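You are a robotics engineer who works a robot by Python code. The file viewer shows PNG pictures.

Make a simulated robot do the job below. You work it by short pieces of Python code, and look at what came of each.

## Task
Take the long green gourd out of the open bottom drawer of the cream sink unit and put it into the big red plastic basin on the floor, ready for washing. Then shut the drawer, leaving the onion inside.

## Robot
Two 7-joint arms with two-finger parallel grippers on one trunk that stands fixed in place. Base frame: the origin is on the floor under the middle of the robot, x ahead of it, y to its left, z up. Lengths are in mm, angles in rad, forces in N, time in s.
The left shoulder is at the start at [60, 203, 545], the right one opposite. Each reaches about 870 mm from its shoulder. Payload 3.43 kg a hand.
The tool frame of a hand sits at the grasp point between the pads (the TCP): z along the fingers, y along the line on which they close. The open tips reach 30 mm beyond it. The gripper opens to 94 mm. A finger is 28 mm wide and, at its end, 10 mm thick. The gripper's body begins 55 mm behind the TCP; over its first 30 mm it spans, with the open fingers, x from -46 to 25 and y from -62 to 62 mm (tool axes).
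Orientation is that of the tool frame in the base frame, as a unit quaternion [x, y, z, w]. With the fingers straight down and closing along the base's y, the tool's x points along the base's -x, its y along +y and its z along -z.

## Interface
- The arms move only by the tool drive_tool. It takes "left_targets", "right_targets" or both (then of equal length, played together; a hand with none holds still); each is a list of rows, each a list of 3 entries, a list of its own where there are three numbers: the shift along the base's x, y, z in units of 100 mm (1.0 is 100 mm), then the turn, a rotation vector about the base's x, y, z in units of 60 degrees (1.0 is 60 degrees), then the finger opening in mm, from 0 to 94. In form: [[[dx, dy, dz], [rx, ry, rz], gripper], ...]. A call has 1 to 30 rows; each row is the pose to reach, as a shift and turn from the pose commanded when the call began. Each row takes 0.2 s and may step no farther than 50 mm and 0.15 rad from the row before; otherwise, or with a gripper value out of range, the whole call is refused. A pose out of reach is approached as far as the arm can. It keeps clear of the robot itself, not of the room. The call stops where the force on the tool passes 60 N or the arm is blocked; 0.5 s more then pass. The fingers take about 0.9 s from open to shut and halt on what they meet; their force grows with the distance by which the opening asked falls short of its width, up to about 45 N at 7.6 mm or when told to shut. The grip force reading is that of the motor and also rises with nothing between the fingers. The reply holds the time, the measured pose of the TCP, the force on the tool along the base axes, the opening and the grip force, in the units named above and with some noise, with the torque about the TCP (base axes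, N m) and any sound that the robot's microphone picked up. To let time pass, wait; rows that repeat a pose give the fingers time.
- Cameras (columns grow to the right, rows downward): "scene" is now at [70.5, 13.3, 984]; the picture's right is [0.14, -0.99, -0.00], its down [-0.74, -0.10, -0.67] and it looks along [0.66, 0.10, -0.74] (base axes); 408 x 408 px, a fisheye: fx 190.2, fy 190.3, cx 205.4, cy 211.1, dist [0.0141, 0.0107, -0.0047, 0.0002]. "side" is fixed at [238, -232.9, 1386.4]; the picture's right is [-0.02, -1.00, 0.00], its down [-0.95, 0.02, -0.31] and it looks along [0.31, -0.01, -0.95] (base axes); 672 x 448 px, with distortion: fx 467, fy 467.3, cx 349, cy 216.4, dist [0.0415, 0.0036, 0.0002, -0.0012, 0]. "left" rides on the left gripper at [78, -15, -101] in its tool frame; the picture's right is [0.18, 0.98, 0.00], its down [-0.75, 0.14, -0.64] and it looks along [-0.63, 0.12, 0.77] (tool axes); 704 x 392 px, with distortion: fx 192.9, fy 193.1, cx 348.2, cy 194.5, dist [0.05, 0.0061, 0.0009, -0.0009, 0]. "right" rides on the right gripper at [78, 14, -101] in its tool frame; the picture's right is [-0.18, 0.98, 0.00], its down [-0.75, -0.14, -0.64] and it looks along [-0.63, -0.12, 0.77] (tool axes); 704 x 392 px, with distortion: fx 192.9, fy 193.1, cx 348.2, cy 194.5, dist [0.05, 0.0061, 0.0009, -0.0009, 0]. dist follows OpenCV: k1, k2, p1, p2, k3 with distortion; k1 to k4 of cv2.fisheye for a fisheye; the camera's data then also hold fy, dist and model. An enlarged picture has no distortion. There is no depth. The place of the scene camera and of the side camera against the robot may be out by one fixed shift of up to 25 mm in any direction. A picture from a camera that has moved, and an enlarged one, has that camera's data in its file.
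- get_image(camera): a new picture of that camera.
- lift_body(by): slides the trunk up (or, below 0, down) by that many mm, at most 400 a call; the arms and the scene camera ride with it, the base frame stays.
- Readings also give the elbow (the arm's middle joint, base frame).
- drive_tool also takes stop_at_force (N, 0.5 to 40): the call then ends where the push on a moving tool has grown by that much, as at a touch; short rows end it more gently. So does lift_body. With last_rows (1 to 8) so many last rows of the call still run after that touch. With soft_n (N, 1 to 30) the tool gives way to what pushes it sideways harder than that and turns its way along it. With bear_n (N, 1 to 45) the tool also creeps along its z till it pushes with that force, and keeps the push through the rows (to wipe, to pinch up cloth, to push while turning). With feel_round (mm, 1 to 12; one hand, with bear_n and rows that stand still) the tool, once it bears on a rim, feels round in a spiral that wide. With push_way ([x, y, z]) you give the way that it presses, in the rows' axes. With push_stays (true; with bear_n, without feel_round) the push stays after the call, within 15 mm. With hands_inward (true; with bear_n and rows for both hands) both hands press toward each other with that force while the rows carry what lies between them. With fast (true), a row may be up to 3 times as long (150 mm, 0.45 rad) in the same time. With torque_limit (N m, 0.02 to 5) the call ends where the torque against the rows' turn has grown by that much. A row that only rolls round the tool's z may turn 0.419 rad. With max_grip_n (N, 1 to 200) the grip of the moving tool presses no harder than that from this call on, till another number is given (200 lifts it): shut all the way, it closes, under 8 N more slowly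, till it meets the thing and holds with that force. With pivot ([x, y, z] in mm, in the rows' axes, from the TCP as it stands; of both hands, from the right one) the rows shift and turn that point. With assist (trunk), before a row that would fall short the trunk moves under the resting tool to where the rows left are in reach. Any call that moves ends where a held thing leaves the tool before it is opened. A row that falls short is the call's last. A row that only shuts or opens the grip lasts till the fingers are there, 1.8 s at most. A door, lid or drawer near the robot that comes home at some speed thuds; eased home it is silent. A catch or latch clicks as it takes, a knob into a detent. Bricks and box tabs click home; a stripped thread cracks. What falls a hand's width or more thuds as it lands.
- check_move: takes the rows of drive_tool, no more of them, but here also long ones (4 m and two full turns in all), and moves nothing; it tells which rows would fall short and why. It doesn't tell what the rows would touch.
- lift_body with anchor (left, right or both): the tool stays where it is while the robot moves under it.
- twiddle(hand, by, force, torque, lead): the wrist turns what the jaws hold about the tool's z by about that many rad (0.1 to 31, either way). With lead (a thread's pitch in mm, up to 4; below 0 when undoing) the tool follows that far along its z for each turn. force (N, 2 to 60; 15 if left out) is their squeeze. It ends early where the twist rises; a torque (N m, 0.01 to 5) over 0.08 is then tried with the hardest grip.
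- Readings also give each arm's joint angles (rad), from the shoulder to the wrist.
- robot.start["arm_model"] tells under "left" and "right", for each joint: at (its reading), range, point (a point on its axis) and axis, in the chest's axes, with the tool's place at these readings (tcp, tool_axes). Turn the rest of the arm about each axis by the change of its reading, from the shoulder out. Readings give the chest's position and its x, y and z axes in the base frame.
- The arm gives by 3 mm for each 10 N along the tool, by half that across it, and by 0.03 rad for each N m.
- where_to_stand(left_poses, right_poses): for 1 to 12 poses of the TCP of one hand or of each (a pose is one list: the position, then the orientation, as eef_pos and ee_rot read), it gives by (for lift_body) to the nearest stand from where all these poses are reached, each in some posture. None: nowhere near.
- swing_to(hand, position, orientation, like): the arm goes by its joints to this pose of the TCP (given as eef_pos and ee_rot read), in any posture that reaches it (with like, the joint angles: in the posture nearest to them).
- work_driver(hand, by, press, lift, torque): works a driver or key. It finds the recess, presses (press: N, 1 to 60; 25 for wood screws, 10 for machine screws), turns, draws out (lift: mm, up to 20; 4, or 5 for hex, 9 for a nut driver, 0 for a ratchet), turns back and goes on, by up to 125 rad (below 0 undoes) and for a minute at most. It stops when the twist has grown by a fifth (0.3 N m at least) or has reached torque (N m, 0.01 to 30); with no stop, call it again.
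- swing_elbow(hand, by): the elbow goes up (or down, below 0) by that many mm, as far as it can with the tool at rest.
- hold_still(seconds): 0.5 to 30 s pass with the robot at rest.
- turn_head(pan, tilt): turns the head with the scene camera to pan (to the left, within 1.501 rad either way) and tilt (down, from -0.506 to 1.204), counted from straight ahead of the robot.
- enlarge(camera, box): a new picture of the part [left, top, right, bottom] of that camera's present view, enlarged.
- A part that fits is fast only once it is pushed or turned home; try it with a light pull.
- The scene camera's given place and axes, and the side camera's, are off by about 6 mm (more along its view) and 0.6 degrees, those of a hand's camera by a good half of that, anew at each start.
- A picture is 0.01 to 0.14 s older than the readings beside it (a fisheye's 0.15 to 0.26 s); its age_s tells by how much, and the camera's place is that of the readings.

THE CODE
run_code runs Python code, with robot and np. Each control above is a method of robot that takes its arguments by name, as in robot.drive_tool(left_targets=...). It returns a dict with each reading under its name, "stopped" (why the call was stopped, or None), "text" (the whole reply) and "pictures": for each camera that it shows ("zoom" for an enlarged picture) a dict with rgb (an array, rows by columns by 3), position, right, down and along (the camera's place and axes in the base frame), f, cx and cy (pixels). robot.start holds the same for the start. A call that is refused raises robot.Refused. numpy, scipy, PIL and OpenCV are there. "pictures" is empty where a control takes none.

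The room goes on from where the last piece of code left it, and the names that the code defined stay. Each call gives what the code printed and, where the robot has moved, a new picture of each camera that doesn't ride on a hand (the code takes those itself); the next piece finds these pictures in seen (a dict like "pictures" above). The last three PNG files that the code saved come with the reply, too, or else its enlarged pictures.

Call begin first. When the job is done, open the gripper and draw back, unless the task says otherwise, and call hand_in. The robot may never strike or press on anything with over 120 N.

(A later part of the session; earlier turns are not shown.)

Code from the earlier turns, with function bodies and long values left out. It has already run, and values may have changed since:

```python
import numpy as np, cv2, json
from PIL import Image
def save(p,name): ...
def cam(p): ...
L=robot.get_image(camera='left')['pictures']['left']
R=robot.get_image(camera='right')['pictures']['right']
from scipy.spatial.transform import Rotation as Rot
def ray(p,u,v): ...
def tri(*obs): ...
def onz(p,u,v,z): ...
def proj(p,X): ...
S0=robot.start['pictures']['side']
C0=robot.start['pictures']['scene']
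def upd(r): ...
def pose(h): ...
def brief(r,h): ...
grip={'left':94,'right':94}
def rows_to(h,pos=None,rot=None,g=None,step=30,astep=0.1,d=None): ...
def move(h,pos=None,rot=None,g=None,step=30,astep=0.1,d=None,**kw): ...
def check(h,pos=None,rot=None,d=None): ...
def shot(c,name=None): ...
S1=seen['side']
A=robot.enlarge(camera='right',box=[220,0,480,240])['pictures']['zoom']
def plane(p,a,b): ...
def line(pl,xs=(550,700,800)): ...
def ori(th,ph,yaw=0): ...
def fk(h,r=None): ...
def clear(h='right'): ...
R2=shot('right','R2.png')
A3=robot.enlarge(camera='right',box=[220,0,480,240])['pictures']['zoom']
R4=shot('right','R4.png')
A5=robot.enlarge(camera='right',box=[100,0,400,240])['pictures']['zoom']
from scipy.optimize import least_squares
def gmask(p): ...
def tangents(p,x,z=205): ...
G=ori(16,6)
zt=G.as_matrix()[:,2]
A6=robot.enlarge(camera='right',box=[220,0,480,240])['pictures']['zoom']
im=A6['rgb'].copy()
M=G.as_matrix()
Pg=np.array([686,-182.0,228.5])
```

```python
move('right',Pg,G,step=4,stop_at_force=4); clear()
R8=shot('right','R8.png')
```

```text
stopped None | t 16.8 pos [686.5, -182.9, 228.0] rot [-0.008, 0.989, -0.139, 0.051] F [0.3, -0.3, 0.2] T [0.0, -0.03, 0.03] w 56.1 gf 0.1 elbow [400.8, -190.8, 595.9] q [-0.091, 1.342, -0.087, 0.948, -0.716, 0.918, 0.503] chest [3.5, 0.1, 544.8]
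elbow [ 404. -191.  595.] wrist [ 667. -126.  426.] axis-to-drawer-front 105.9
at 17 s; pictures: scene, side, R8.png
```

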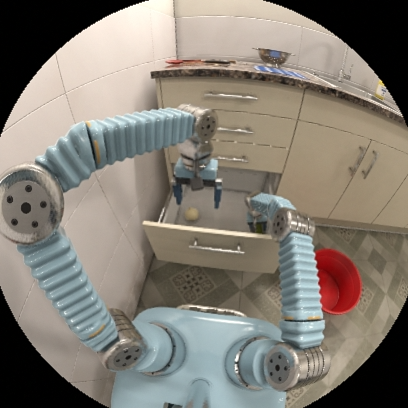

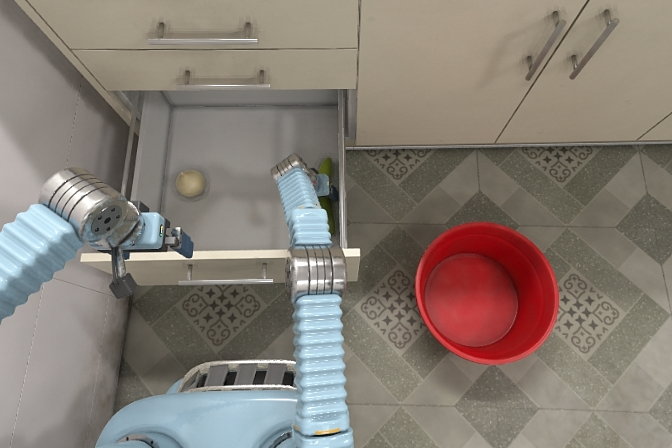

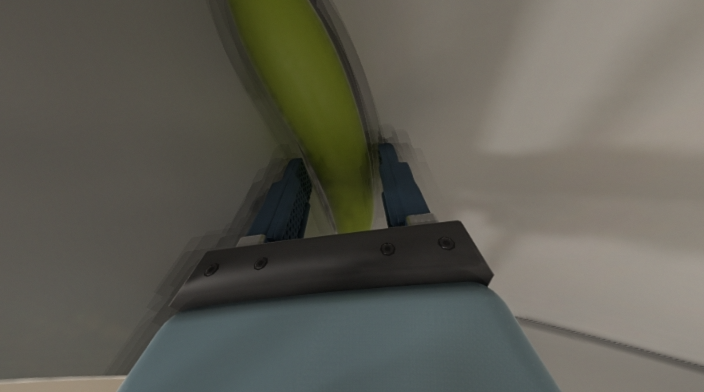

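```python
move('right',d=[0,0,-6],step=1.5,stop_at_force=3)
r=upd(robot.drive_tool(right_targets=[[[0,0,0],[0,0,0],0]]*3,max_grip_n=15)); grip['right']=0; brief(r,'right')
R9=shot('right','R9.png')
```

```text
stopped stopped in row 3 (right hand): the force on the tool changed by as much as was asked; the commanded pose now lies on the row's line, as far along as the tool got | t 18.0 pos [687.9, -181.3, 225.2] rot [-0.009, 0.989, -0.138, 0.05] F [0.2, 0.0, -0.1] T [0.02, 0.04, -0.02] w 56.1 gf 0.1 elbow [401.3, -192.9, 595.4] q [-0.089, 1.347, -0.086, 0.941, -0.714, 0.918, 0.499] chest [3.5, 0.1, 544.8]
stopped None | t 19.8 pos [687.7, -181.6, 224.8] rot [-0.005, 0.989, -0.138, 0.05] F [0.2, 0.9, 0.1] T [0.0, -0.04, 0.0] w 41.0 gf 12.2 elbow [401.3, -192.9, 595.4] q [-0.089, 1.349, -0.087, 0.939, -0.712, 0.92, 0.504] chest [3.5, 0.1, 544.8]
at 20 s; pictures: scene, side, R9.png
```

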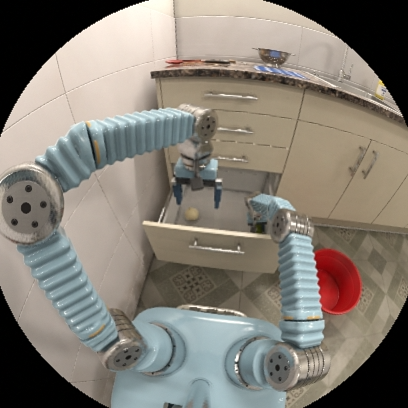

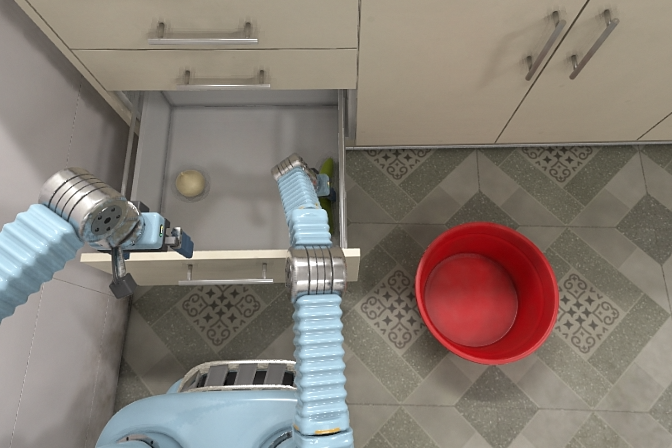

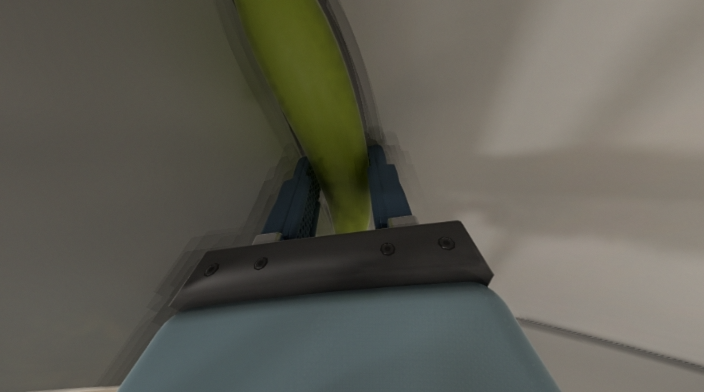

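```python
move('right',d=[0,6,12],step=4,max_grip_n=20)
move('right',d=[0,55,3],step=10)
r=upd(robot.hold_still(seconds=1.5)); brief(r,'right')
R10=shot('right','R10.png')
B10=robot.enlarge(camera='left',box=[170,70,370,220])['pictures']['zoom']; save(B10,'B10.png')
```

```text
stopped None | t 21.3 pos [685.7, -176.2, 238.3] rot [-0.006, 0.989, -0.14, 0.054] F [0.0, 0.1, -2.3] T [0.05, -0.01, -0.03] w 40.4 gf 17.3 elbow [398.0, -184.4, 602.1] q [-0.11, 1.325, -0.093, 0.965, -0.714, 0.923, 0.522] chest [3.5, 0.1, 544.8]
stopped None | t 22.9 pos [686.8, -121.2, 240.3] rot [-0.006, 0.989, -0.141, 0.054] F [0.7, 0.0, -1.6] T [-0.01, -0.04, 0.01] w 40.4 gf 16.9 elbow [398.6, -154.5, 594.0] q [-0.19, 1.382, -0.084, 0.89, -0.689, 0.986, 0.569] chest [3.5, 0.2, 544.8]
stopped None | t 24.4 pos [686.4, -120.7, 240.6] rot [-0.006, 0.989, -0.14, 0.054] F [0.2, 0.1, -2.1] T [0.03, 0.02, -0.02] w 40.4 gf 17.4 elbow [398.6, -154.5, 594.0] q [-0.19, 1.382, -0.084, 0.888, -0.689, 0.988, 0.567] chest [3.5, 0.2, 544.8]
at 24 s; pictures: scene, side, R10.png, B10.png
```

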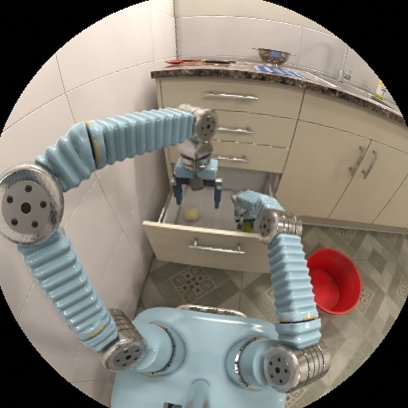

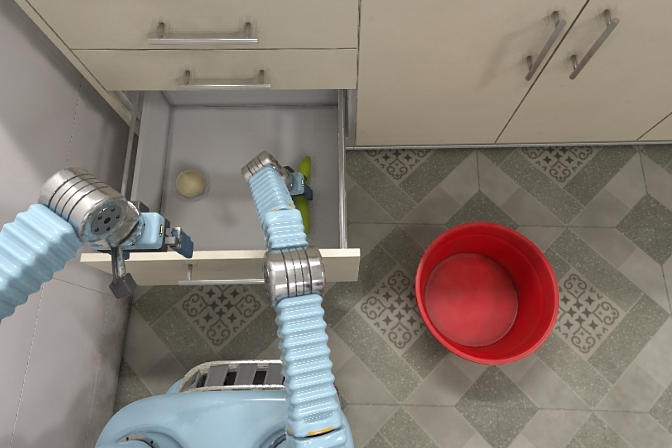

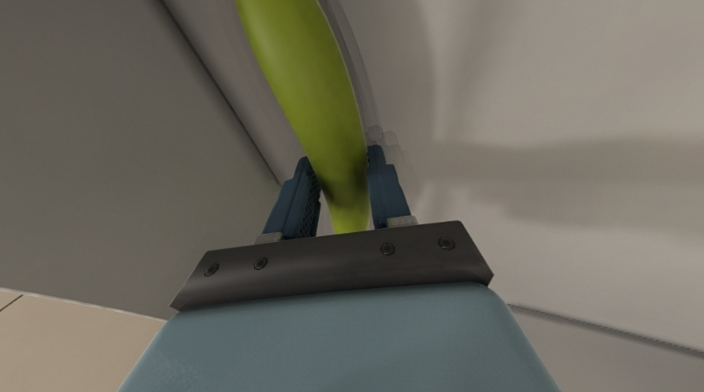

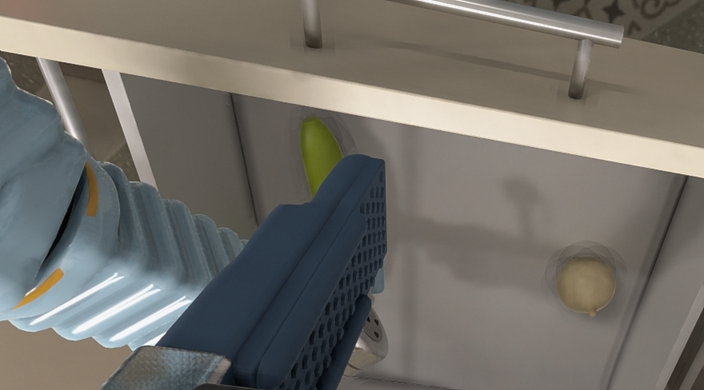

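```python
def rmask(p):
    im=p['rgb'].astype(int); m=((im[...,0]>1.7*im[...,1])&(im[...,0]>50)&(im[...,0]>1.5*im[...,2])).astype(np.uint8)
    n,lab,s,_=cv2.connectedComponentsWithStats(m); k=1+np.argmax(s[1:,4]); return (lab==k).astype(np.uint8)
def circ(P):
    A_=np.c_[2*P[:,:2],np.ones(len(P))]; s=np.linalg.lstsq(A_,(P[:,:2]**2).sum(1),rcond=None)[0]; r=np.sqrt(s[2]+s[0]**2+s[1]**2)
    return s[:2].round(1),round(r,1),np.std(np.linalg.norm(P[:,:2]-s[:2],axis=1)).round(1)
for z in (120,150,180,210):
    for nm,p in (('side',S1),('R',R)):
        c=max(cv2.findContours(rmask(p),cv2.RETR_EXTERNAL,cv2.CHAIN_APPROX_NONE)[0],key=len)[:,0]
        c=c[c[:,1]>2][::4]
        print(z,nm,circ(np.array([onz(p,u,v,z) for u,v in c])))
for z in (5,30):
    print('bottom',z,circ(np.array([onz(S1,u,v,z) for u,v in [(425,300),(472,253),(518,300),(470,347),(440,266),(505,333)]])),
      circ(np.array([onz(R,u,v,z) for u,v in [(209,50),(240,20),(306,90),(278,129),(228,103),(285,42)]])))
move('right',[660,-125,400],step=20); clear()
move('right',[640,-135,540],step=20); clear()
R11=shot('right','R11.png')
```

```text
120 side (array([ 433.5, -606.1]), np.float64(192.1), np.float64(0.9))
120 R (array([ 441.5, -640.3]), np.float64(202.5), np.float64(1.3))
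150 side (array([ 428.9, -597.2]), np.float64(187.5), np.float64(0.9))
150 R (array([ 437.2, -624. ]), np.float64(191.9), np.float64(1.2))
180 side (array([ 424.3, -588.4]), np.float64(183.0), np.float64(0.9))
180 R (array([ 432.9, -607.6]), np.float64(181.2), np.float64(1.2))
210 side (array([ 419.6, -579.6]), np.float64(178.4), np.float64(0.9))
210 R (array([ 428.6, -591.3]), np.float64(170.5), np.float64(1.1))
bottom 5 (array([ 424.3, -595.7]), np.float64(134.3), np.float64(3.2)) (array([ 437.7, -615.2]), np.float64(136.9), np.float64(1.7))
bottom 30 (array([ 421. , -589.1]), np.float64(131.9), np.float64(3.1)) (array([ 434.9, -604.8]), np.float64(131.9), np.float64(1.7))
stopped None | t 26.7 pos [660.9, -126.4, 400.2] rot [-0.006, 0.989, -0.14, 0.054] F [0.1, -0.2, -1.4] T [0.0, -0.02, -0.01] w 40.4 gf 17.3 elbow [358.3, -174.3, 713.6] q [-0.286, 1.018, -0.079, 1.145, -0.648, 1.117, 0.545] chest [3.5, 0.2, 544.8]
elbow [ 362. -173.  715.] wrist [639. -68. 598.] axis-to-drawer-front 190.1
stopped None | t 28.9 pos [638.0, -133.9, 540.6] rot [-0.006, 0.989, -0.14, 0.054] F [0.0, 0.4, -2.5] T [0.02, -0.03, 0.0] w 40.4 gf 17.0 elbow [319.3, -189.8, 774.9] q [-0.335, 0.81, -0.028, 1.103, -0.63, 1.37, 0.459] chest [3.4, 0.1, 544.5]
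elbow [ 321. -191.  773.] wrist [617. -77. 738.] axis-to-drawer-front 270.7
at 29 s; pictures: scene, side, R11.png
```

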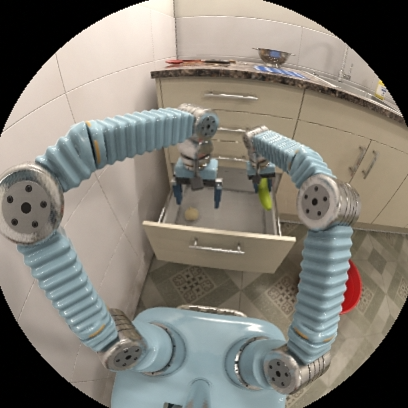

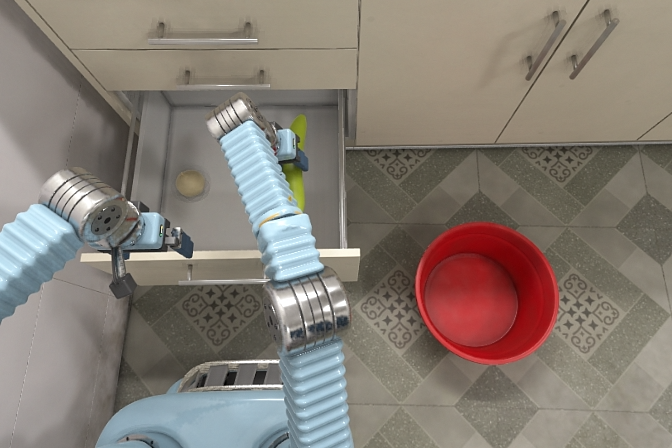

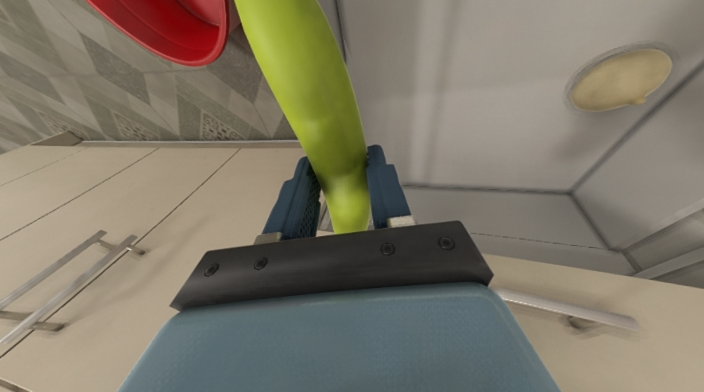

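```python
check('right',[428,-595,50],G)
move('right',[520,-480,540],step=22); clear()
move('right',[428,-595,330],step=20); clear()
R12=shot('right','R12.png')
```

```text
every row is in reach
stopped None | t 33.5 pos [521.0, -480.8, 539.5] rot [-0.006, 0.989, -0.139, 0.052] F [-0.2, -0.1, -1.8] T [0.04, -0.01, 0.05] w 40.4 gf 16.9 elbow [204.2, -340.4, 828.8] q [0.182, 0.333, -0.171, 1.532, -0.585, 1.018, -0.119] chest [1.8, -0.1, 544.1]
elbow [ 204. -340.  827.] wrist [ 498. -424.  738.] axis-to-drawer-front 286.7
stopped None | t 36.6 pos [427.9, -594.7, 328.8] rot [-0.006, 0.989, -0.14, 0.052] F [-0.6, 0.4, -2.6] T [0.05, 0.0, -0.01] w 40.4 gf 16.9 elbow [231.5, -405.2, 764.1] q [0.543, 0.55, -0.274, 1.745, -0.609, 0.403, -0.264] chest [1.8, -0.3, 544.1]
elbow [ 235. -407.  762.] wrist [ 406. -537.  527.] axis-to-drawer-front 284.7
at 37 s; pictures: scene, side, R12.png
```

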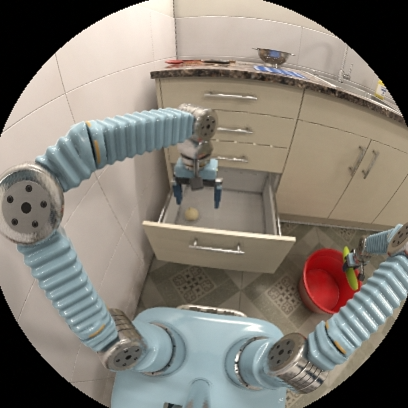

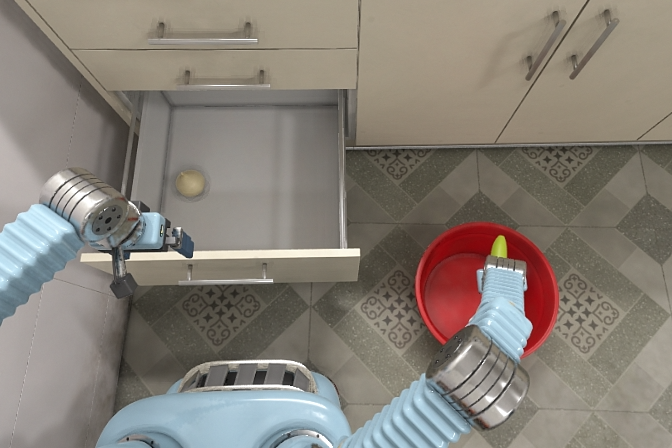

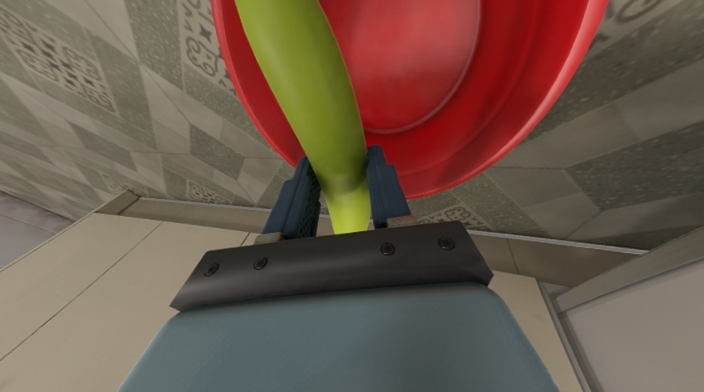

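```python
rim=[(212,5),(222,55),(245,110),(275,150),(420,198),(480,172),(540,120),(585,55),(606,5)]
for z in (160,175,190): print(z,circ(np.array([onz(R12,u,v,z) for u,v in rim])))
print('bottom',[onz(R12,u,v,6) for u,v in [(370,133),(410,127),(450,98),(475,50),(481,5)]],circ(np.array([onz(R12,u,v,6) for u,v in [(370,133),(410,127),(450,98),(475,50),(481,5)]])))
move('right',[428,-595,200],step=20); clear()
move('right',[428,-595,100],step=8,stop_at_force=4); clear()
R13=shot('right','R13.png')
```

```text
160 (array([ 443.4, -618.9]), np.float64(193.4), np.float64(0.8))
175 (array([ 437.2, -615.1]), np.float64(182.0), np.float64(0.8))
190 (array([ 431.2, -611.3]), np.float64(170.5), np.float64(0.7))
bottom [array([ 574.4, -655.4,    6. ]), array([ 564.3, -566.5,    6. ]), array([ 511.8, -499.8,    6. ]), array([ 445. , -479.1,    6. ]), array([ 396.4, -486.2,    6. ])] (array([ 436.2, -621. ]), np.float64(141.5), np.float64(1.4))
stopped None | t 38.5 pos [428.7, -594.2, 201.8] rot [-0.006, 0.989, -0.14, 0.052] F [0.6, -0.1, -2.7] T [0.0, -0.05, -0.01] w 40.4 gf 16.7 elbow [295.9, -420.6, 674.1] q [0.557, 0.866, -0.363, 1.644, -0.627, 0.175, -0.166] chest [1.8, -0.3, 544.1]
elbow [ 295. -421.  674.] wrist [ 407. -537.  399.] axis-to-drawer-front 255.4
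stopped None | t 43.1 pos [428.3, -594.0, 99.9] rot [-0.006, 0.989, -0.14, 0.053] F [-0.5, 0.2, -2.8] T [0.07, 0.01, 0.05] w 40.4 gf 16.9 elbow [319.2, -427.3, 584.1] q [0.606, 1.14, -0.391, 1.457, -0.602, 0.077, -0.127] chest [1.9, -0.3, 544.1]
elbow [ 321. -427.  583.] wrist [ 406. -538.  296.] axis-to-drawer-front 233.5
at 43 s; pictures: scene, side, R13.png
```

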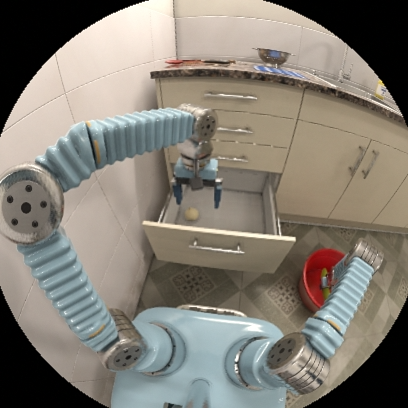

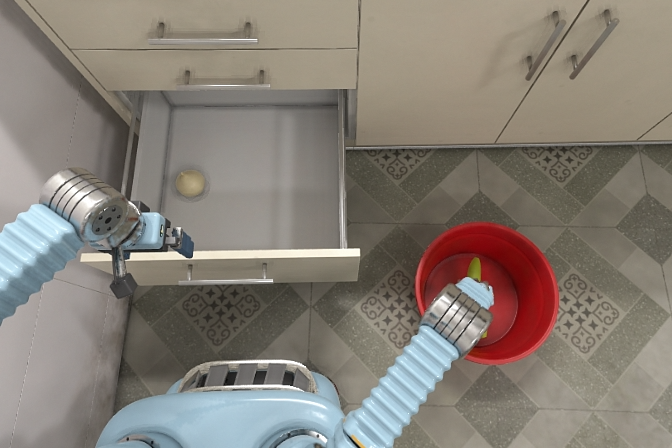

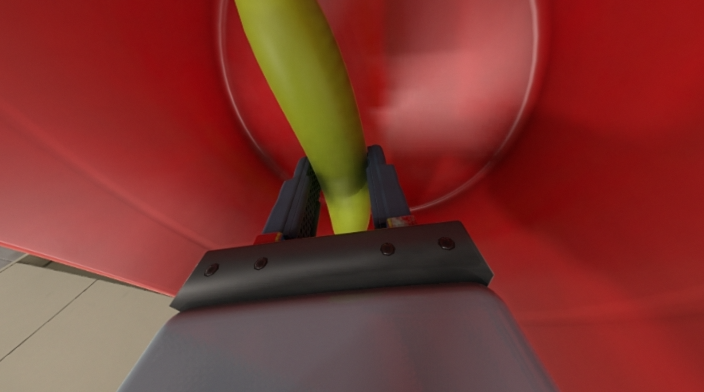

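```python
print(circ(np.array([onz(R13,u,v,6) for u,v in [(221,20),(228,90),(262,155),(430,205),(490,160),(525,100),(535,30)]])))
move('right',[429,-598,62],G,step=5,stop_at_force=3)
move('right',d=[0,0,-27],step=1.5,stop_at_force=3)
r=upd(robot.hold_still(seconds=1)); brief(r,'right')
R14=shot('right','R14.png')
```

```text
(array([ 442.4, -619.1]), np.float64(136.2), np.float64(0.9))
stopped None | t 45.3 pos [428.1, -599.3, 61.3] rot [-0.007, 0.989, -0.139, 0.053] F [0.4, 0.4, -2.1] T [0.04, 0.0, -0.03] w 40.4 gf 16.6 elbow [318.7, -430.3, 549.0] q [0.648, 1.243, -0.375, 1.346, -0.597, 0.079, -0.129] chest [1.9, -0.3, 544.1]
stopped stopped in row 14 (right hand): the force on the tool changed by as much as was asked; the commanded pose now lies on the row's line, as far along as the tool got | t 48.5 pos [426.7, -599.4, 45.6] rot [-0.007, 0.989, -0.139, 0.053] F [0.2, 1.2, -2.2] T [0.0, 0.02, 0.01] w 40.4 gf 16.7 elbow [320.0, -432.2, 530.0] q [0.665, 1.29, -0.368, 1.292, -0.593, 0.084, -0.131] chest [1.9, -0.3, 544.1]
stopped None | t 49.5 pos [426.8, -599.5, 45.7] rot [-0.007, 0.989, -0.139, 0.053] F [0.5, -0.3, -3.2] T [0.02, 0.04, 0.05] w 40.4 gf 17.1 elbow [320.0, -432.2, 530.0] q [0.665, 1.29, -0.368, 1.292, -0.593, 0.084, -0.131] chest [1.9, -0.3, 544.1]
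at 49 s; pictures: scene, side, R14.png
```

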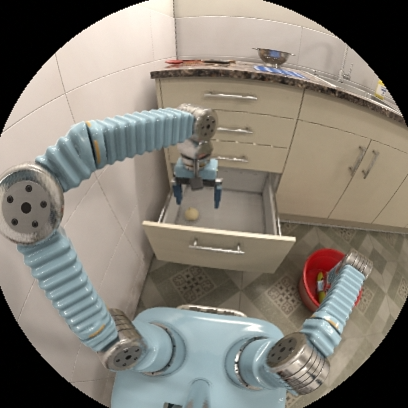

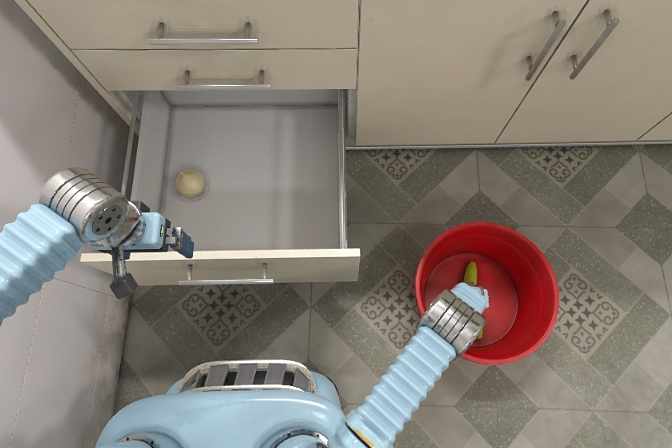

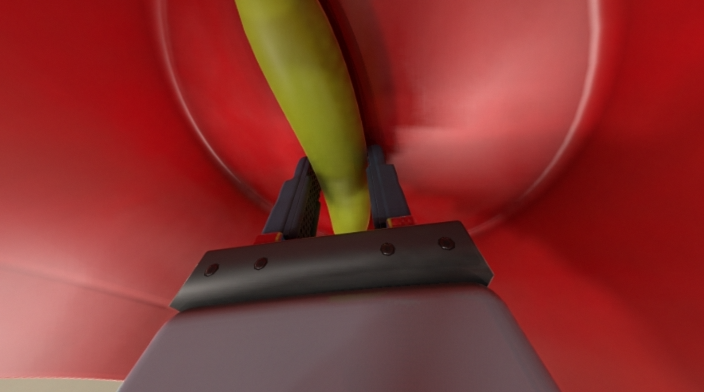

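```python
move('right',d=[0,0,-1.2])
r=upd(robot.drive_tool(right_targets=[[[0,0,0],[0,0,0],g] for g in (44,48,52,52,52)])); grip['right']=52; brief(r,'right')
move('right',d=-45*zt,step=6)
R15=shot('right','R15.png')
move('right',[430,-560,300],step=20); clear()
R16=shot('right','R16.png')
```

```text
stopped None | t 49.8 pos [426.9, -599.6, 45.4] rot [-0.006, 0.989, -0.14, 0.052] F [-0.2, 0.4, 1.3] T [-0.01, 0.1, -0.01] w 40.4 gf 16.9 elbow [316.6, -429.0, 527.1] q [0.665, 1.292, -0.368, 1.288, -0.593, 0.086, -0.131] chest [1.8, -0.2, 544.2]
stopped None | t 51.0 pos [427.1, -599.7, 45.1] rot [-0.007, 0.989, -0.14, 0.05] F [0.8, -1.4, 2.7] T [-0.03, 0.0, 0.03] w 52.0 gf 0.1 elbow [316.6, -429.0, 527.1] q [0.665, 1.293, -0.367, 1.285, -0.593, 0.091, -0.131] chest [1.8, -0.2, 544.1]
stopped None | t 53.2 pos [424.3, -586.6, 86.6] rot [-0.006, 0.989, -0.139, 0.05] F [0.3, -0.6, -0.5] T [-0.02, -0.04, -0.03] w 51.9 gf 0.0 elbow [327.4, -420.1, 574.4] q [0.583, 1.176, -0.424, 1.463, -0.581, 0.045, -0.112] chest [1.8, -0.2, 544.1]
stopped None | t 55.8 pos [428.9, -560.1, 300.9] rot [-0.006, 0.989, -0.139, 0.05] F [0.0, 0.3, 0.8] T [0.0, 0.02, 0.01] w 51.9 gf 0.0 elbow [262.4, -385.9, 758.6] q [0.384, 0.613, -0.429, 1.827, -0.592, 0.291, -0.182] chest [1.8, -0.1, 544.1]
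elbow [ 263. -385.  757.] wrist [ 408. -503.  499.] axis-to-drawer-front 245.1
at 56 s; pictures: scene, side, R15.png, R16.png
```

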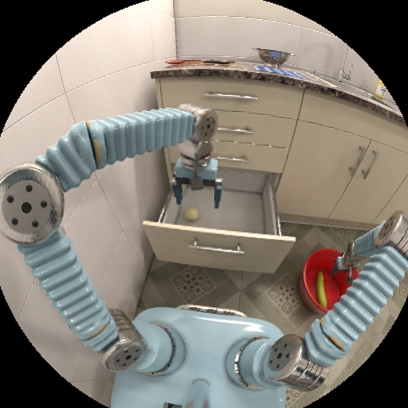

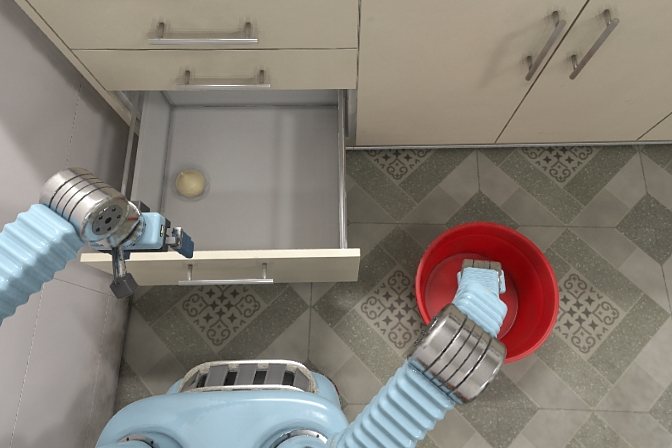

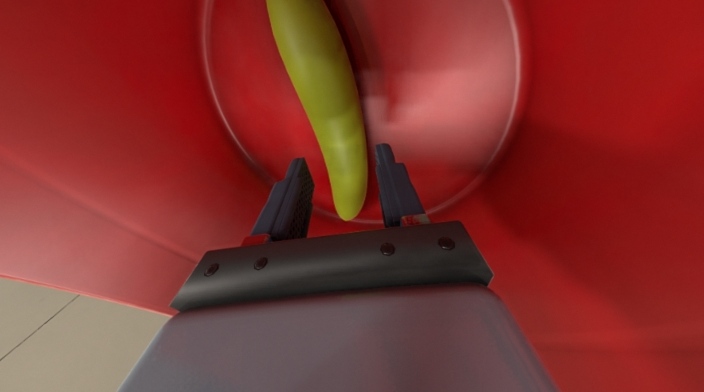

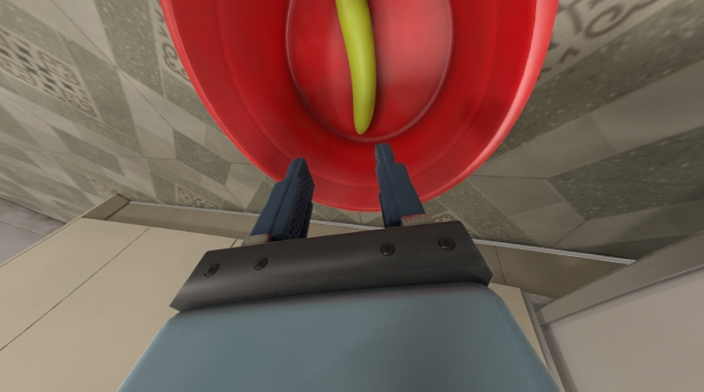

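```python
move('right',[400,-450,540],ori(0,15),step=25); clear()
move('left',[420,110,760],step=20)
L2=shot('left','L2.png')
def hori(ph,s):
    z=np.array([np.sin(np.radians(ph)),0,-np.cos(np.radians(ph))]); x=np.array([0,s,0.]); return Rot.from_matrix(np.c_[x,np.cross(z,x),z])
for s in (-1,1):
    for ph in (45,55):
        H=hori(ph,s)
        print(s,ph,robot.where_to_stand(right_poses=[[x,10,400]+H.as_quat().tolist() for x in (370,410,600,825)])['text'])
        check('right',[370,10,430],H)
```

```text
stopped None | t 58.7 pos [400.1, -451.0, 538.6] rot [-0.001, 0.991, 0.001, 0.133] F [-0.4, -0.1, 0.3] T [0.01, 0.01, -0.01] w 51.9 gf 0.1 elbow [76.6, -332.4, 863.0] q [0.375, -0.045, -0.147, 1.979, -0.223, 0.808, -0.45] chest [1.5, -0.0, 544.1]
elbow [  78. -332.  864.] wrist [ 346. -450.  738.] axis-to-drawer-front 304.5
stopped None | t 61.2 pos [421.4, 111.7, 761.0] rot [0.0, 1.0, 0.001, -0.001] F [0.0, 0.2, 0.7] T [-0.02, -0.04, 0.0] w 94.0 gf 0.1 elbow [152.2, 261.1, 873.9] q [-0.555, 0.218, 0.021, 1.346, -0.302, 1.765, 0.546] chest [1.4, 0.1, 544.1]
-1 45 by: None
right hand would fall short: row 6, 7, 8, 9, 10, 11 (row 6: joint 4 at its end (1 is at the shoulder); short by 38.0 mm and 0.14 rad; another posture of the arm reaches the last pose; with assist the robot looks for a place from which the rows are in reach)
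-1 55 by: None
right hand would fall short: row 5, 6, 7, 8, 9, 10, 11, 12 (row 5: joint 4 at its end (1 is at the shoulder); short by 6.0 mm and 0.017 rad; the last pose is in reach with the trunk moved by -50.0 mm; with assist the robot looks for a place from which the rows are in reach)
1 45 by: None
right hand would fall short: row 6, 7, 8, 9, 10, 11 (row 6: joint 4 at its end (1 is at the shoulder); short by 29.0 mm and 0.105 rad; another posture of the arm reaches the last pose; with assist the robot looks for a place from which the rows are in reach)
1 55 by: None
right hand would fall short: row 6, 7, 8, 9, 10, 11, 12 (row 6: joint 4 at its end (1 is at the shoulder); short by 28.0 mm and 0.105 rad; the last pose is in reach with the trunk moved by -50.0 mm; with assist the robot looks for a place from which the rows are in reach)
at 61 s; pictures: scene, side, L2.png
```

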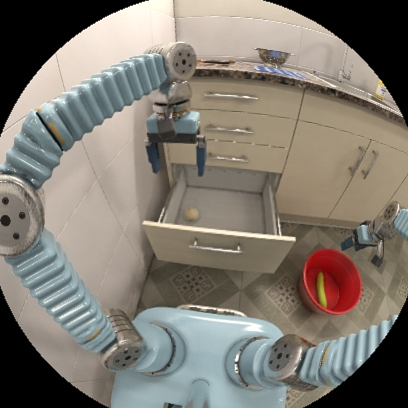

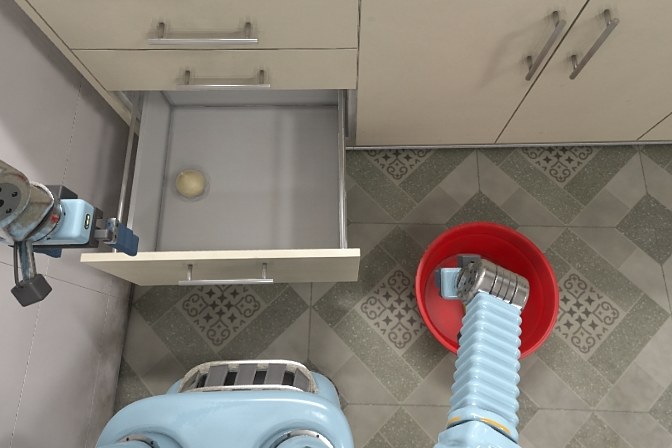

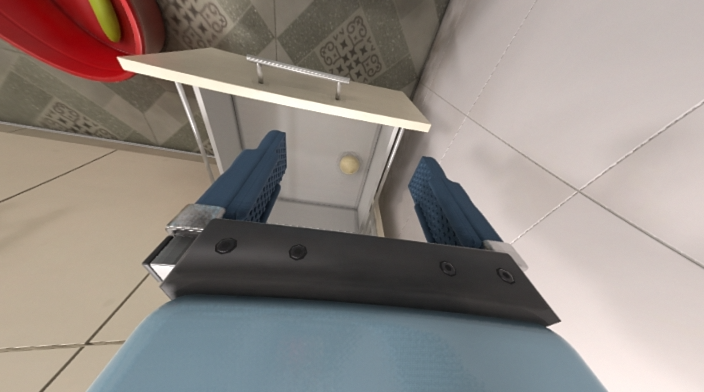

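```python
print('handle R',tri((L,237,53),(R,555,48),(L2,248,59)),'L',tri((L,377,84),(L2,349,81),(S0,179,283)))
print('bar',)
for s in (-1,1):
    for x,ph in ((390,30),(415,30),(415,45),(600,45),(820,45),(820,55),(820,65)):
        H=hori(ph,s)
        print(s,x,ph,robot.where_to_stand(right_poses=[[x,0,398]+H.as_quat().tolist()])['text'])
    check('right',[410,-100,540],hori(25,s))
```

```text
handle R (array([427.8, -90.7, 385.2]), [2.5, 2.8, 1.0]) L (array([415.1, 111.6, 426.5]), [1.6, 2.1, 3.1])
bar
-1 390 30 by: 0.0
-1 415 30 by: 0.0
-1 415 45 by: 0.0
-1 600 45 by: 0.0
-1 820 45 by: None
-1 820 55 by: 0.0
-1 820 65 by: 0.0
every row is in reach
1 390 30 by: 0.0
1 415 30 by: 0.0
1 415 45 by: 0.0
1 600 45 by: 0.0
1 820 45 by: None
1 820 55 by: 0.0
1 820 65 by: 0.0
every row is in reach
at 61 s; pictures: scene, side
```

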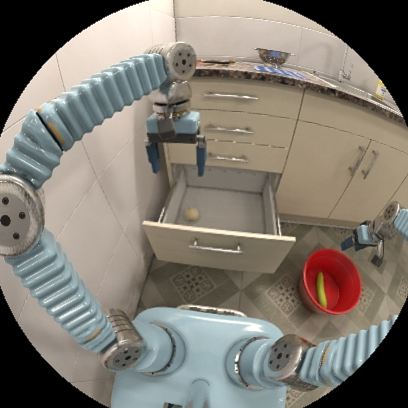

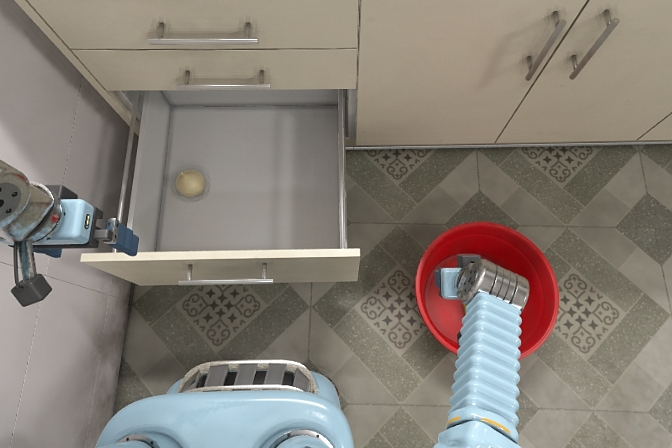

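```python
print('robot front',tri((S0,248,360),(C0,213,305)))
P1=ori(0,10)
check('right',[410,-100,540],P1)
move('right',[410,-250,540],P1,g=0,step=25)
move('right',[395,0,510],P1,step=25); clear()
R17=shot('right','R17.png')
```

```text
robot front (array([263.1,   9.9, 206. ]), [1.1, 1.1])
every row is in reach
stopped None | t 63.5 pos [411.2, -248.7, 541.7] rot [0.001, 0.996, -0.003, 0.084] F [0.3, 0.3, -0.1] T [-0.02, 0.01, 0.01] w 8.7 gf 0.0 elbow [89.3, -319.0, 869.8] q [0.12, -0.019, 0.201, 2.162, -0.464, 0.901, 0.325] chest [1.5, 0.3, 544.1]
stopped None | t 66.6 pos [395.0, -0.6, 509.1] rot [0.002, 0.996, 0.0, 0.088] F [-1.5, 0.3, -0.2] T [-0.01, 0.03, 0.01] w 0.0 gf 35.1 elbow [205.6, -246.5, 853.6] q [-0.316, 0.394, 0.449, 2.084, -0.696, 0.937, 1.201] chest [1.4, 0.3, 543.2]
elbow [ 210. -245.  853.] wrist [357.   1. 712.] axis-to-drawer-front 219.0
at 67 s; pictures: scene, side, R17.png
```

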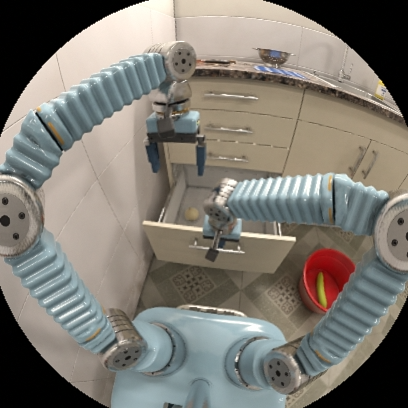

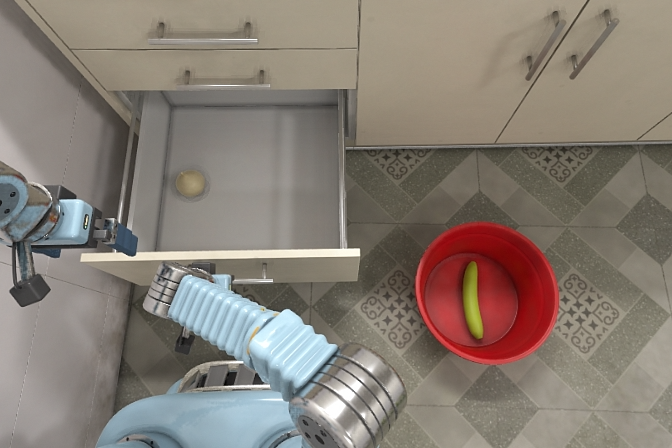

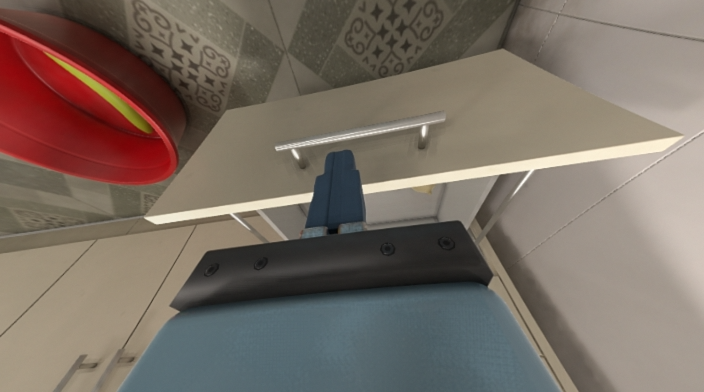

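```python
print('handle R',tri((L,237,53),(R,555,48),(L2,248,59),(R17,276,149)),'L',tri((L,377,84),(L2,349,81),(R17,445,116)))
print('post R base',tri((L,257,86),(R,559,79),(R17,303,166)),'post L base',tri((L,359,108),(R17,422,147)))
move('right',[388,10,470],P1,step=15)
move('right',[388,10,385],P1,step=8,stop_at_force=4)
R18=shot('right','R18.png')
```

```text
handle R (array([428.1, -91.5, 389. ]), [3.6, 2.4, 3.3, 4.8]) L (array([423.8, 111.8, 394.1]), [4.7, 2.0, 6.7])
post R base (array([464.5, -71.2, 388.4]), [3.9, 1.8, 2.5]) post L base (array([462.4,  91.1, 393.9]), [5.3, 5.3])
stopped None | t 68.4 pos [387.6, 8.8, 469.4] rot [-0.003, 0.996, 0.002, 0.087] F [0.6, 0.2, -0.2] T [0.01, -0.02, -0.01] w 0.0 gf 34.4 elbow [227.6, -232.7, 844.1] q [-0.351, 0.466, 0.405, 2.14, -0.782, 0.841, 1.299] chest [1.4, 0.3, 543.2]
stopped None | t 72.1 pos [387.6, 10.1, 386.4] rot [0.001, 0.996, 0.001, 0.086] F [-0.2, -0.2, 0.8] T [-0.02, -0.01, 0.01] w 0.0 gf 34.2 elbow [271.0, -196.0, 818.6] q [-0.401, 0.641, 0.272, 2.206, -1.028, 0.651, 1.536] chest [1.4, 0.8, 545.5]
at 72 s; pictures: scene, side, R18.png
```

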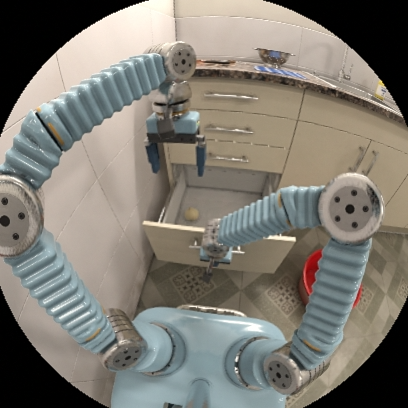

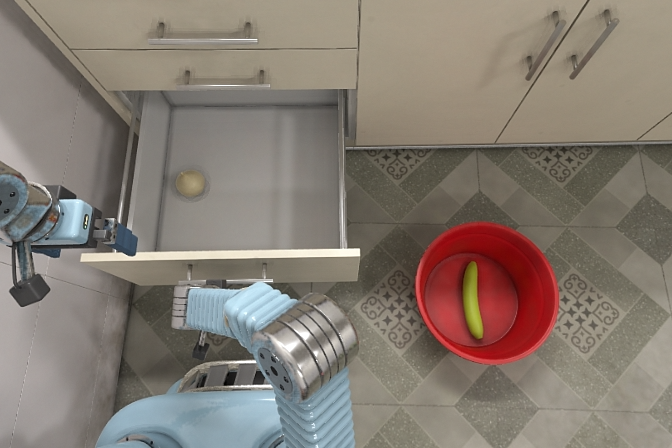

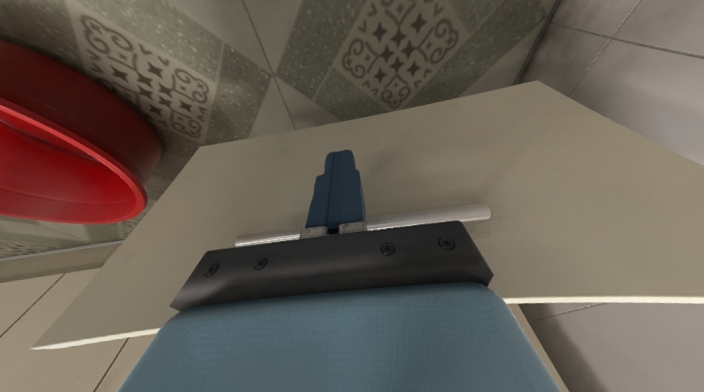

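```python
print('handle R',tri((R17,276,149),(R18,236,242)),'L',tri((R17,445,116),(R18,490,211)))
move('right',d=[30,0,0],step=2,stop_at_force=3)
move('right',d=[40,0,0],step=3,stop_at_force=25)
R19=shot('right','R19.png')
```

```text
handle R (array([433.1, -98.3, 386.7]), [1.8, 1.8]) L (array([431.1, 109.8, 387.9]), [0.8, 0.8])
stopped stopped in row 13 (right hand): the force on the tool changed by as much as was asked; the commanded pose now lies on the row's line, as far along as the tool got | t 75.3 pos [410.8, 10.6, 384.9] rot [0.001, 0.996, 0.001, 0.087] F [0.0, -0.2, 0.7] T [0.01, -0.03, 0.0] w 0.0 gf 34.8 elbow [281.6, -196.0, 810.9] q [-0.374, 0.667, 0.271, 2.142, -1.007, 0.668, 1.468] chest [1.4, 0.8, 545.5]
stopped None | t 78.7 pos [449.2, 9.5, 385.1] rot [0.0, 0.996, 0.0, 0.085] F [-5.6, -0.4, -0.7] T [0.01, -0.01, 0.01] w 0.0 gf 34.8 elbow [292.5, -199.1, 799.9] q [-0.323, 0.716, 0.274, 2.018, -0.967, 0.71, 1.344] chest [1.4, 0.8, 545.5]
at 79 s; pictures: scene, side, R19.png
```

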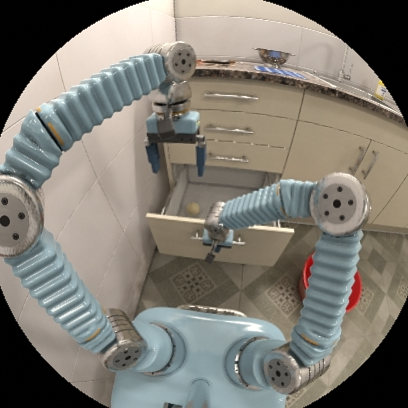

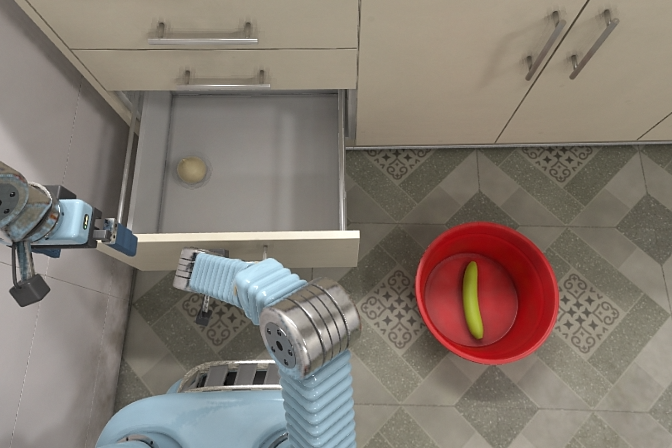

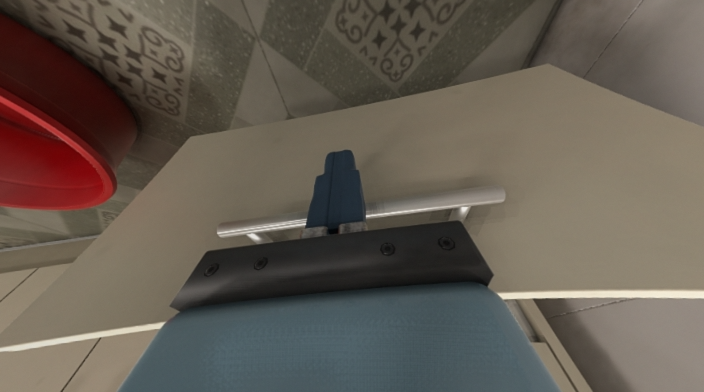

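```python
move('right',[540,10,385],P1,step=4,stop_at_force=20)
move('right',[620,10,385],P1,step=4,stop_at_force=20)
R20=shot('right','R20.png')
```

```text
stopped None | t 83.8 pos [537.3, 10.3, 383.8] rot [0.001, 0.996, 0.0, 0.089] F [-4.2, -1.9, -0.1] T [0.0, -0.02, -0.01] w 0.0 gf 34.8 elbow [330.9, -196.5, 759.9] q [-0.248, 0.853, 0.286, 1.695, -0.892, 0.819, 1.101] chest [1.5, 0.8, 545.5]
stopped None | t 88.4 pos [622.2, 11.4, 383.7] rot [0.0, 0.996, 0.0, 0.088] F [-3.6, -0.3, -1.7] T [-0.04, 0.02, -0.02] w 0.0 gf 34.9 elbow [364.6, -183.0, 709.7] q [-0.201, 1.028, 0.326, 1.311, -0.845, 0.972, 0.881] chest [1.7, 0.8, 545.4]
at 88 s; pictures: scene, side, R20.png
```

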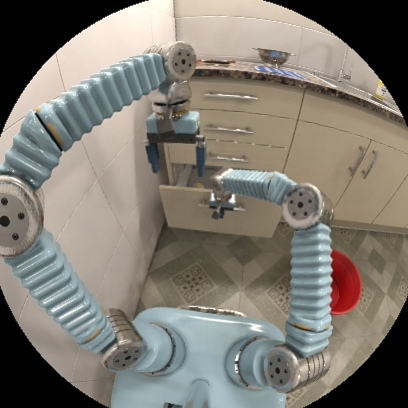

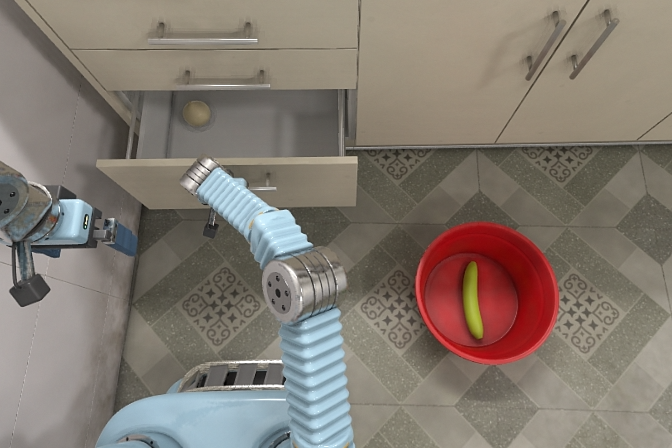

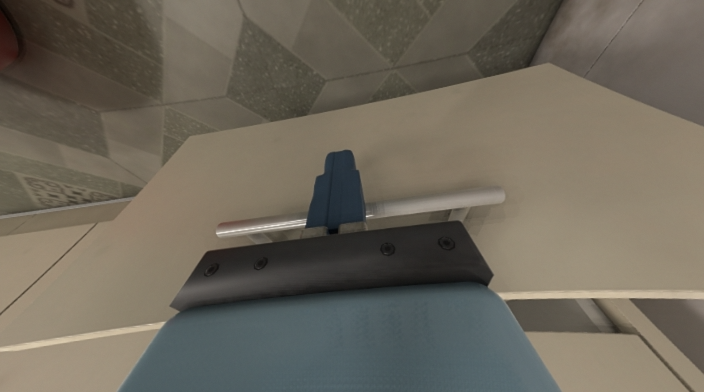

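```python
move('right',[555,10,400],P1,step=15)
for s in (-1,1):
    H=hori(68,s); print(s, np.degrees((H*pose('right')[1].inv()).magnitude()))
    check('right',[570,0,410],H)
    print(robot.where_to_stand(right_poses=[[x,0,393]+H.as_quat().tolist() for x in (570,630,730,835)])['text'])
```

```text
stopped None | t 89.8 pos [557.3, 7.8, 401.7] rot [0.001, 0.996, 0.001, 0.09] F [0.0, -0.2, 0.3] T [-0.03, 0.0, -0.01] w 0.0 gf 35.1 elbow [331.7, -201.0, 759.3] q [-0.234, 0.852, 0.304, 1.623, -0.859, 0.873, 1.035] chest [1.6, 0.8, 545.4]
-1 103.595111248883
every row is in reach
by: 0.0
1 103.30855974223874
every row is in reach
by: 0.0
at 90 s; pictures: scene, side
```

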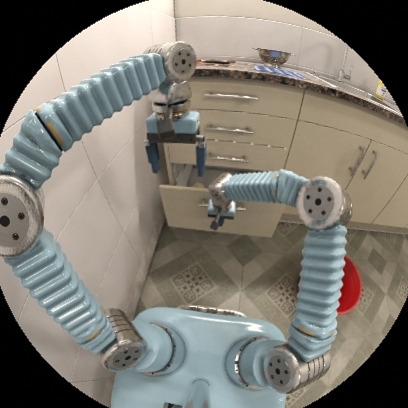

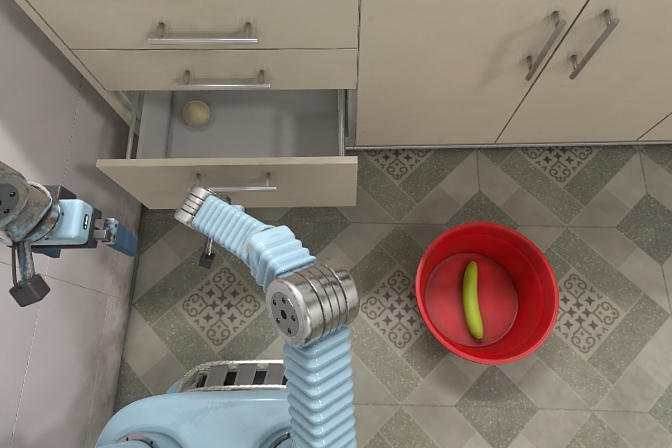

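```python
H=hori(68,1); zh=H.as_matrix()[:,2]
bar=np.array([642,5,387.])
move('right',bar-75*zh,H,g=34,astep=0.09)
move('right',bar-50*zh,H,step=10)
R21=shot('right','R21.png')
A21=robot.enlarge(camera='right',box=[250,60,450,260])['pictures']['zoom']; im=A21['rgb'].copy()
p0,r0=pose('right')
for y in range(-100,111,10):
    u,v=proj(A21,[642,y,387])[0]; cv2.circle(im,(int(u),int(v)),2,(255,0,0),-1)
for s in (-17,17):
    u,v=proj(A21,p0+r0.as_matrix()@np.array([10,s,30]))[0]; cv2.circle(im,(int(u),int(v)),2,(255,255,0),-1)
Image.fromarray(im).save('A21.png')
```

```text
stopped None | t 95.2 pos [571.4, 8.2, 416.3] rot [0.583, 0.59, 0.394, 0.396] F [0.5, -1.2, 0.4] T [0.01, -0.02, 0.0] w 34.3 gf 0.1 elbow [202.9, 27.1, 760.8] q [-1.187, 1.134, -0.787, 2.126, 0.564, -0.702, 1.792] chest [1.4, 1.1, 546.0]
stopped None | t 96.2 pos [594.7, 4.3, 405.0] rot [0.587, 0.587, 0.394, 0.395] F [0.0, 0.2, 1.1] T [-0.02, -0.03, 0.01] w 34.3 gf 0.0 elbow [225.7, 23.7, 748.7] q [-1.119, 1.168, -0.775, 2.047, 0.548, -0.686, 1.791] chest [1.4, 1.1, 546.0]
at 96 s; pictures: scene, side, R21.png, A21.png
```

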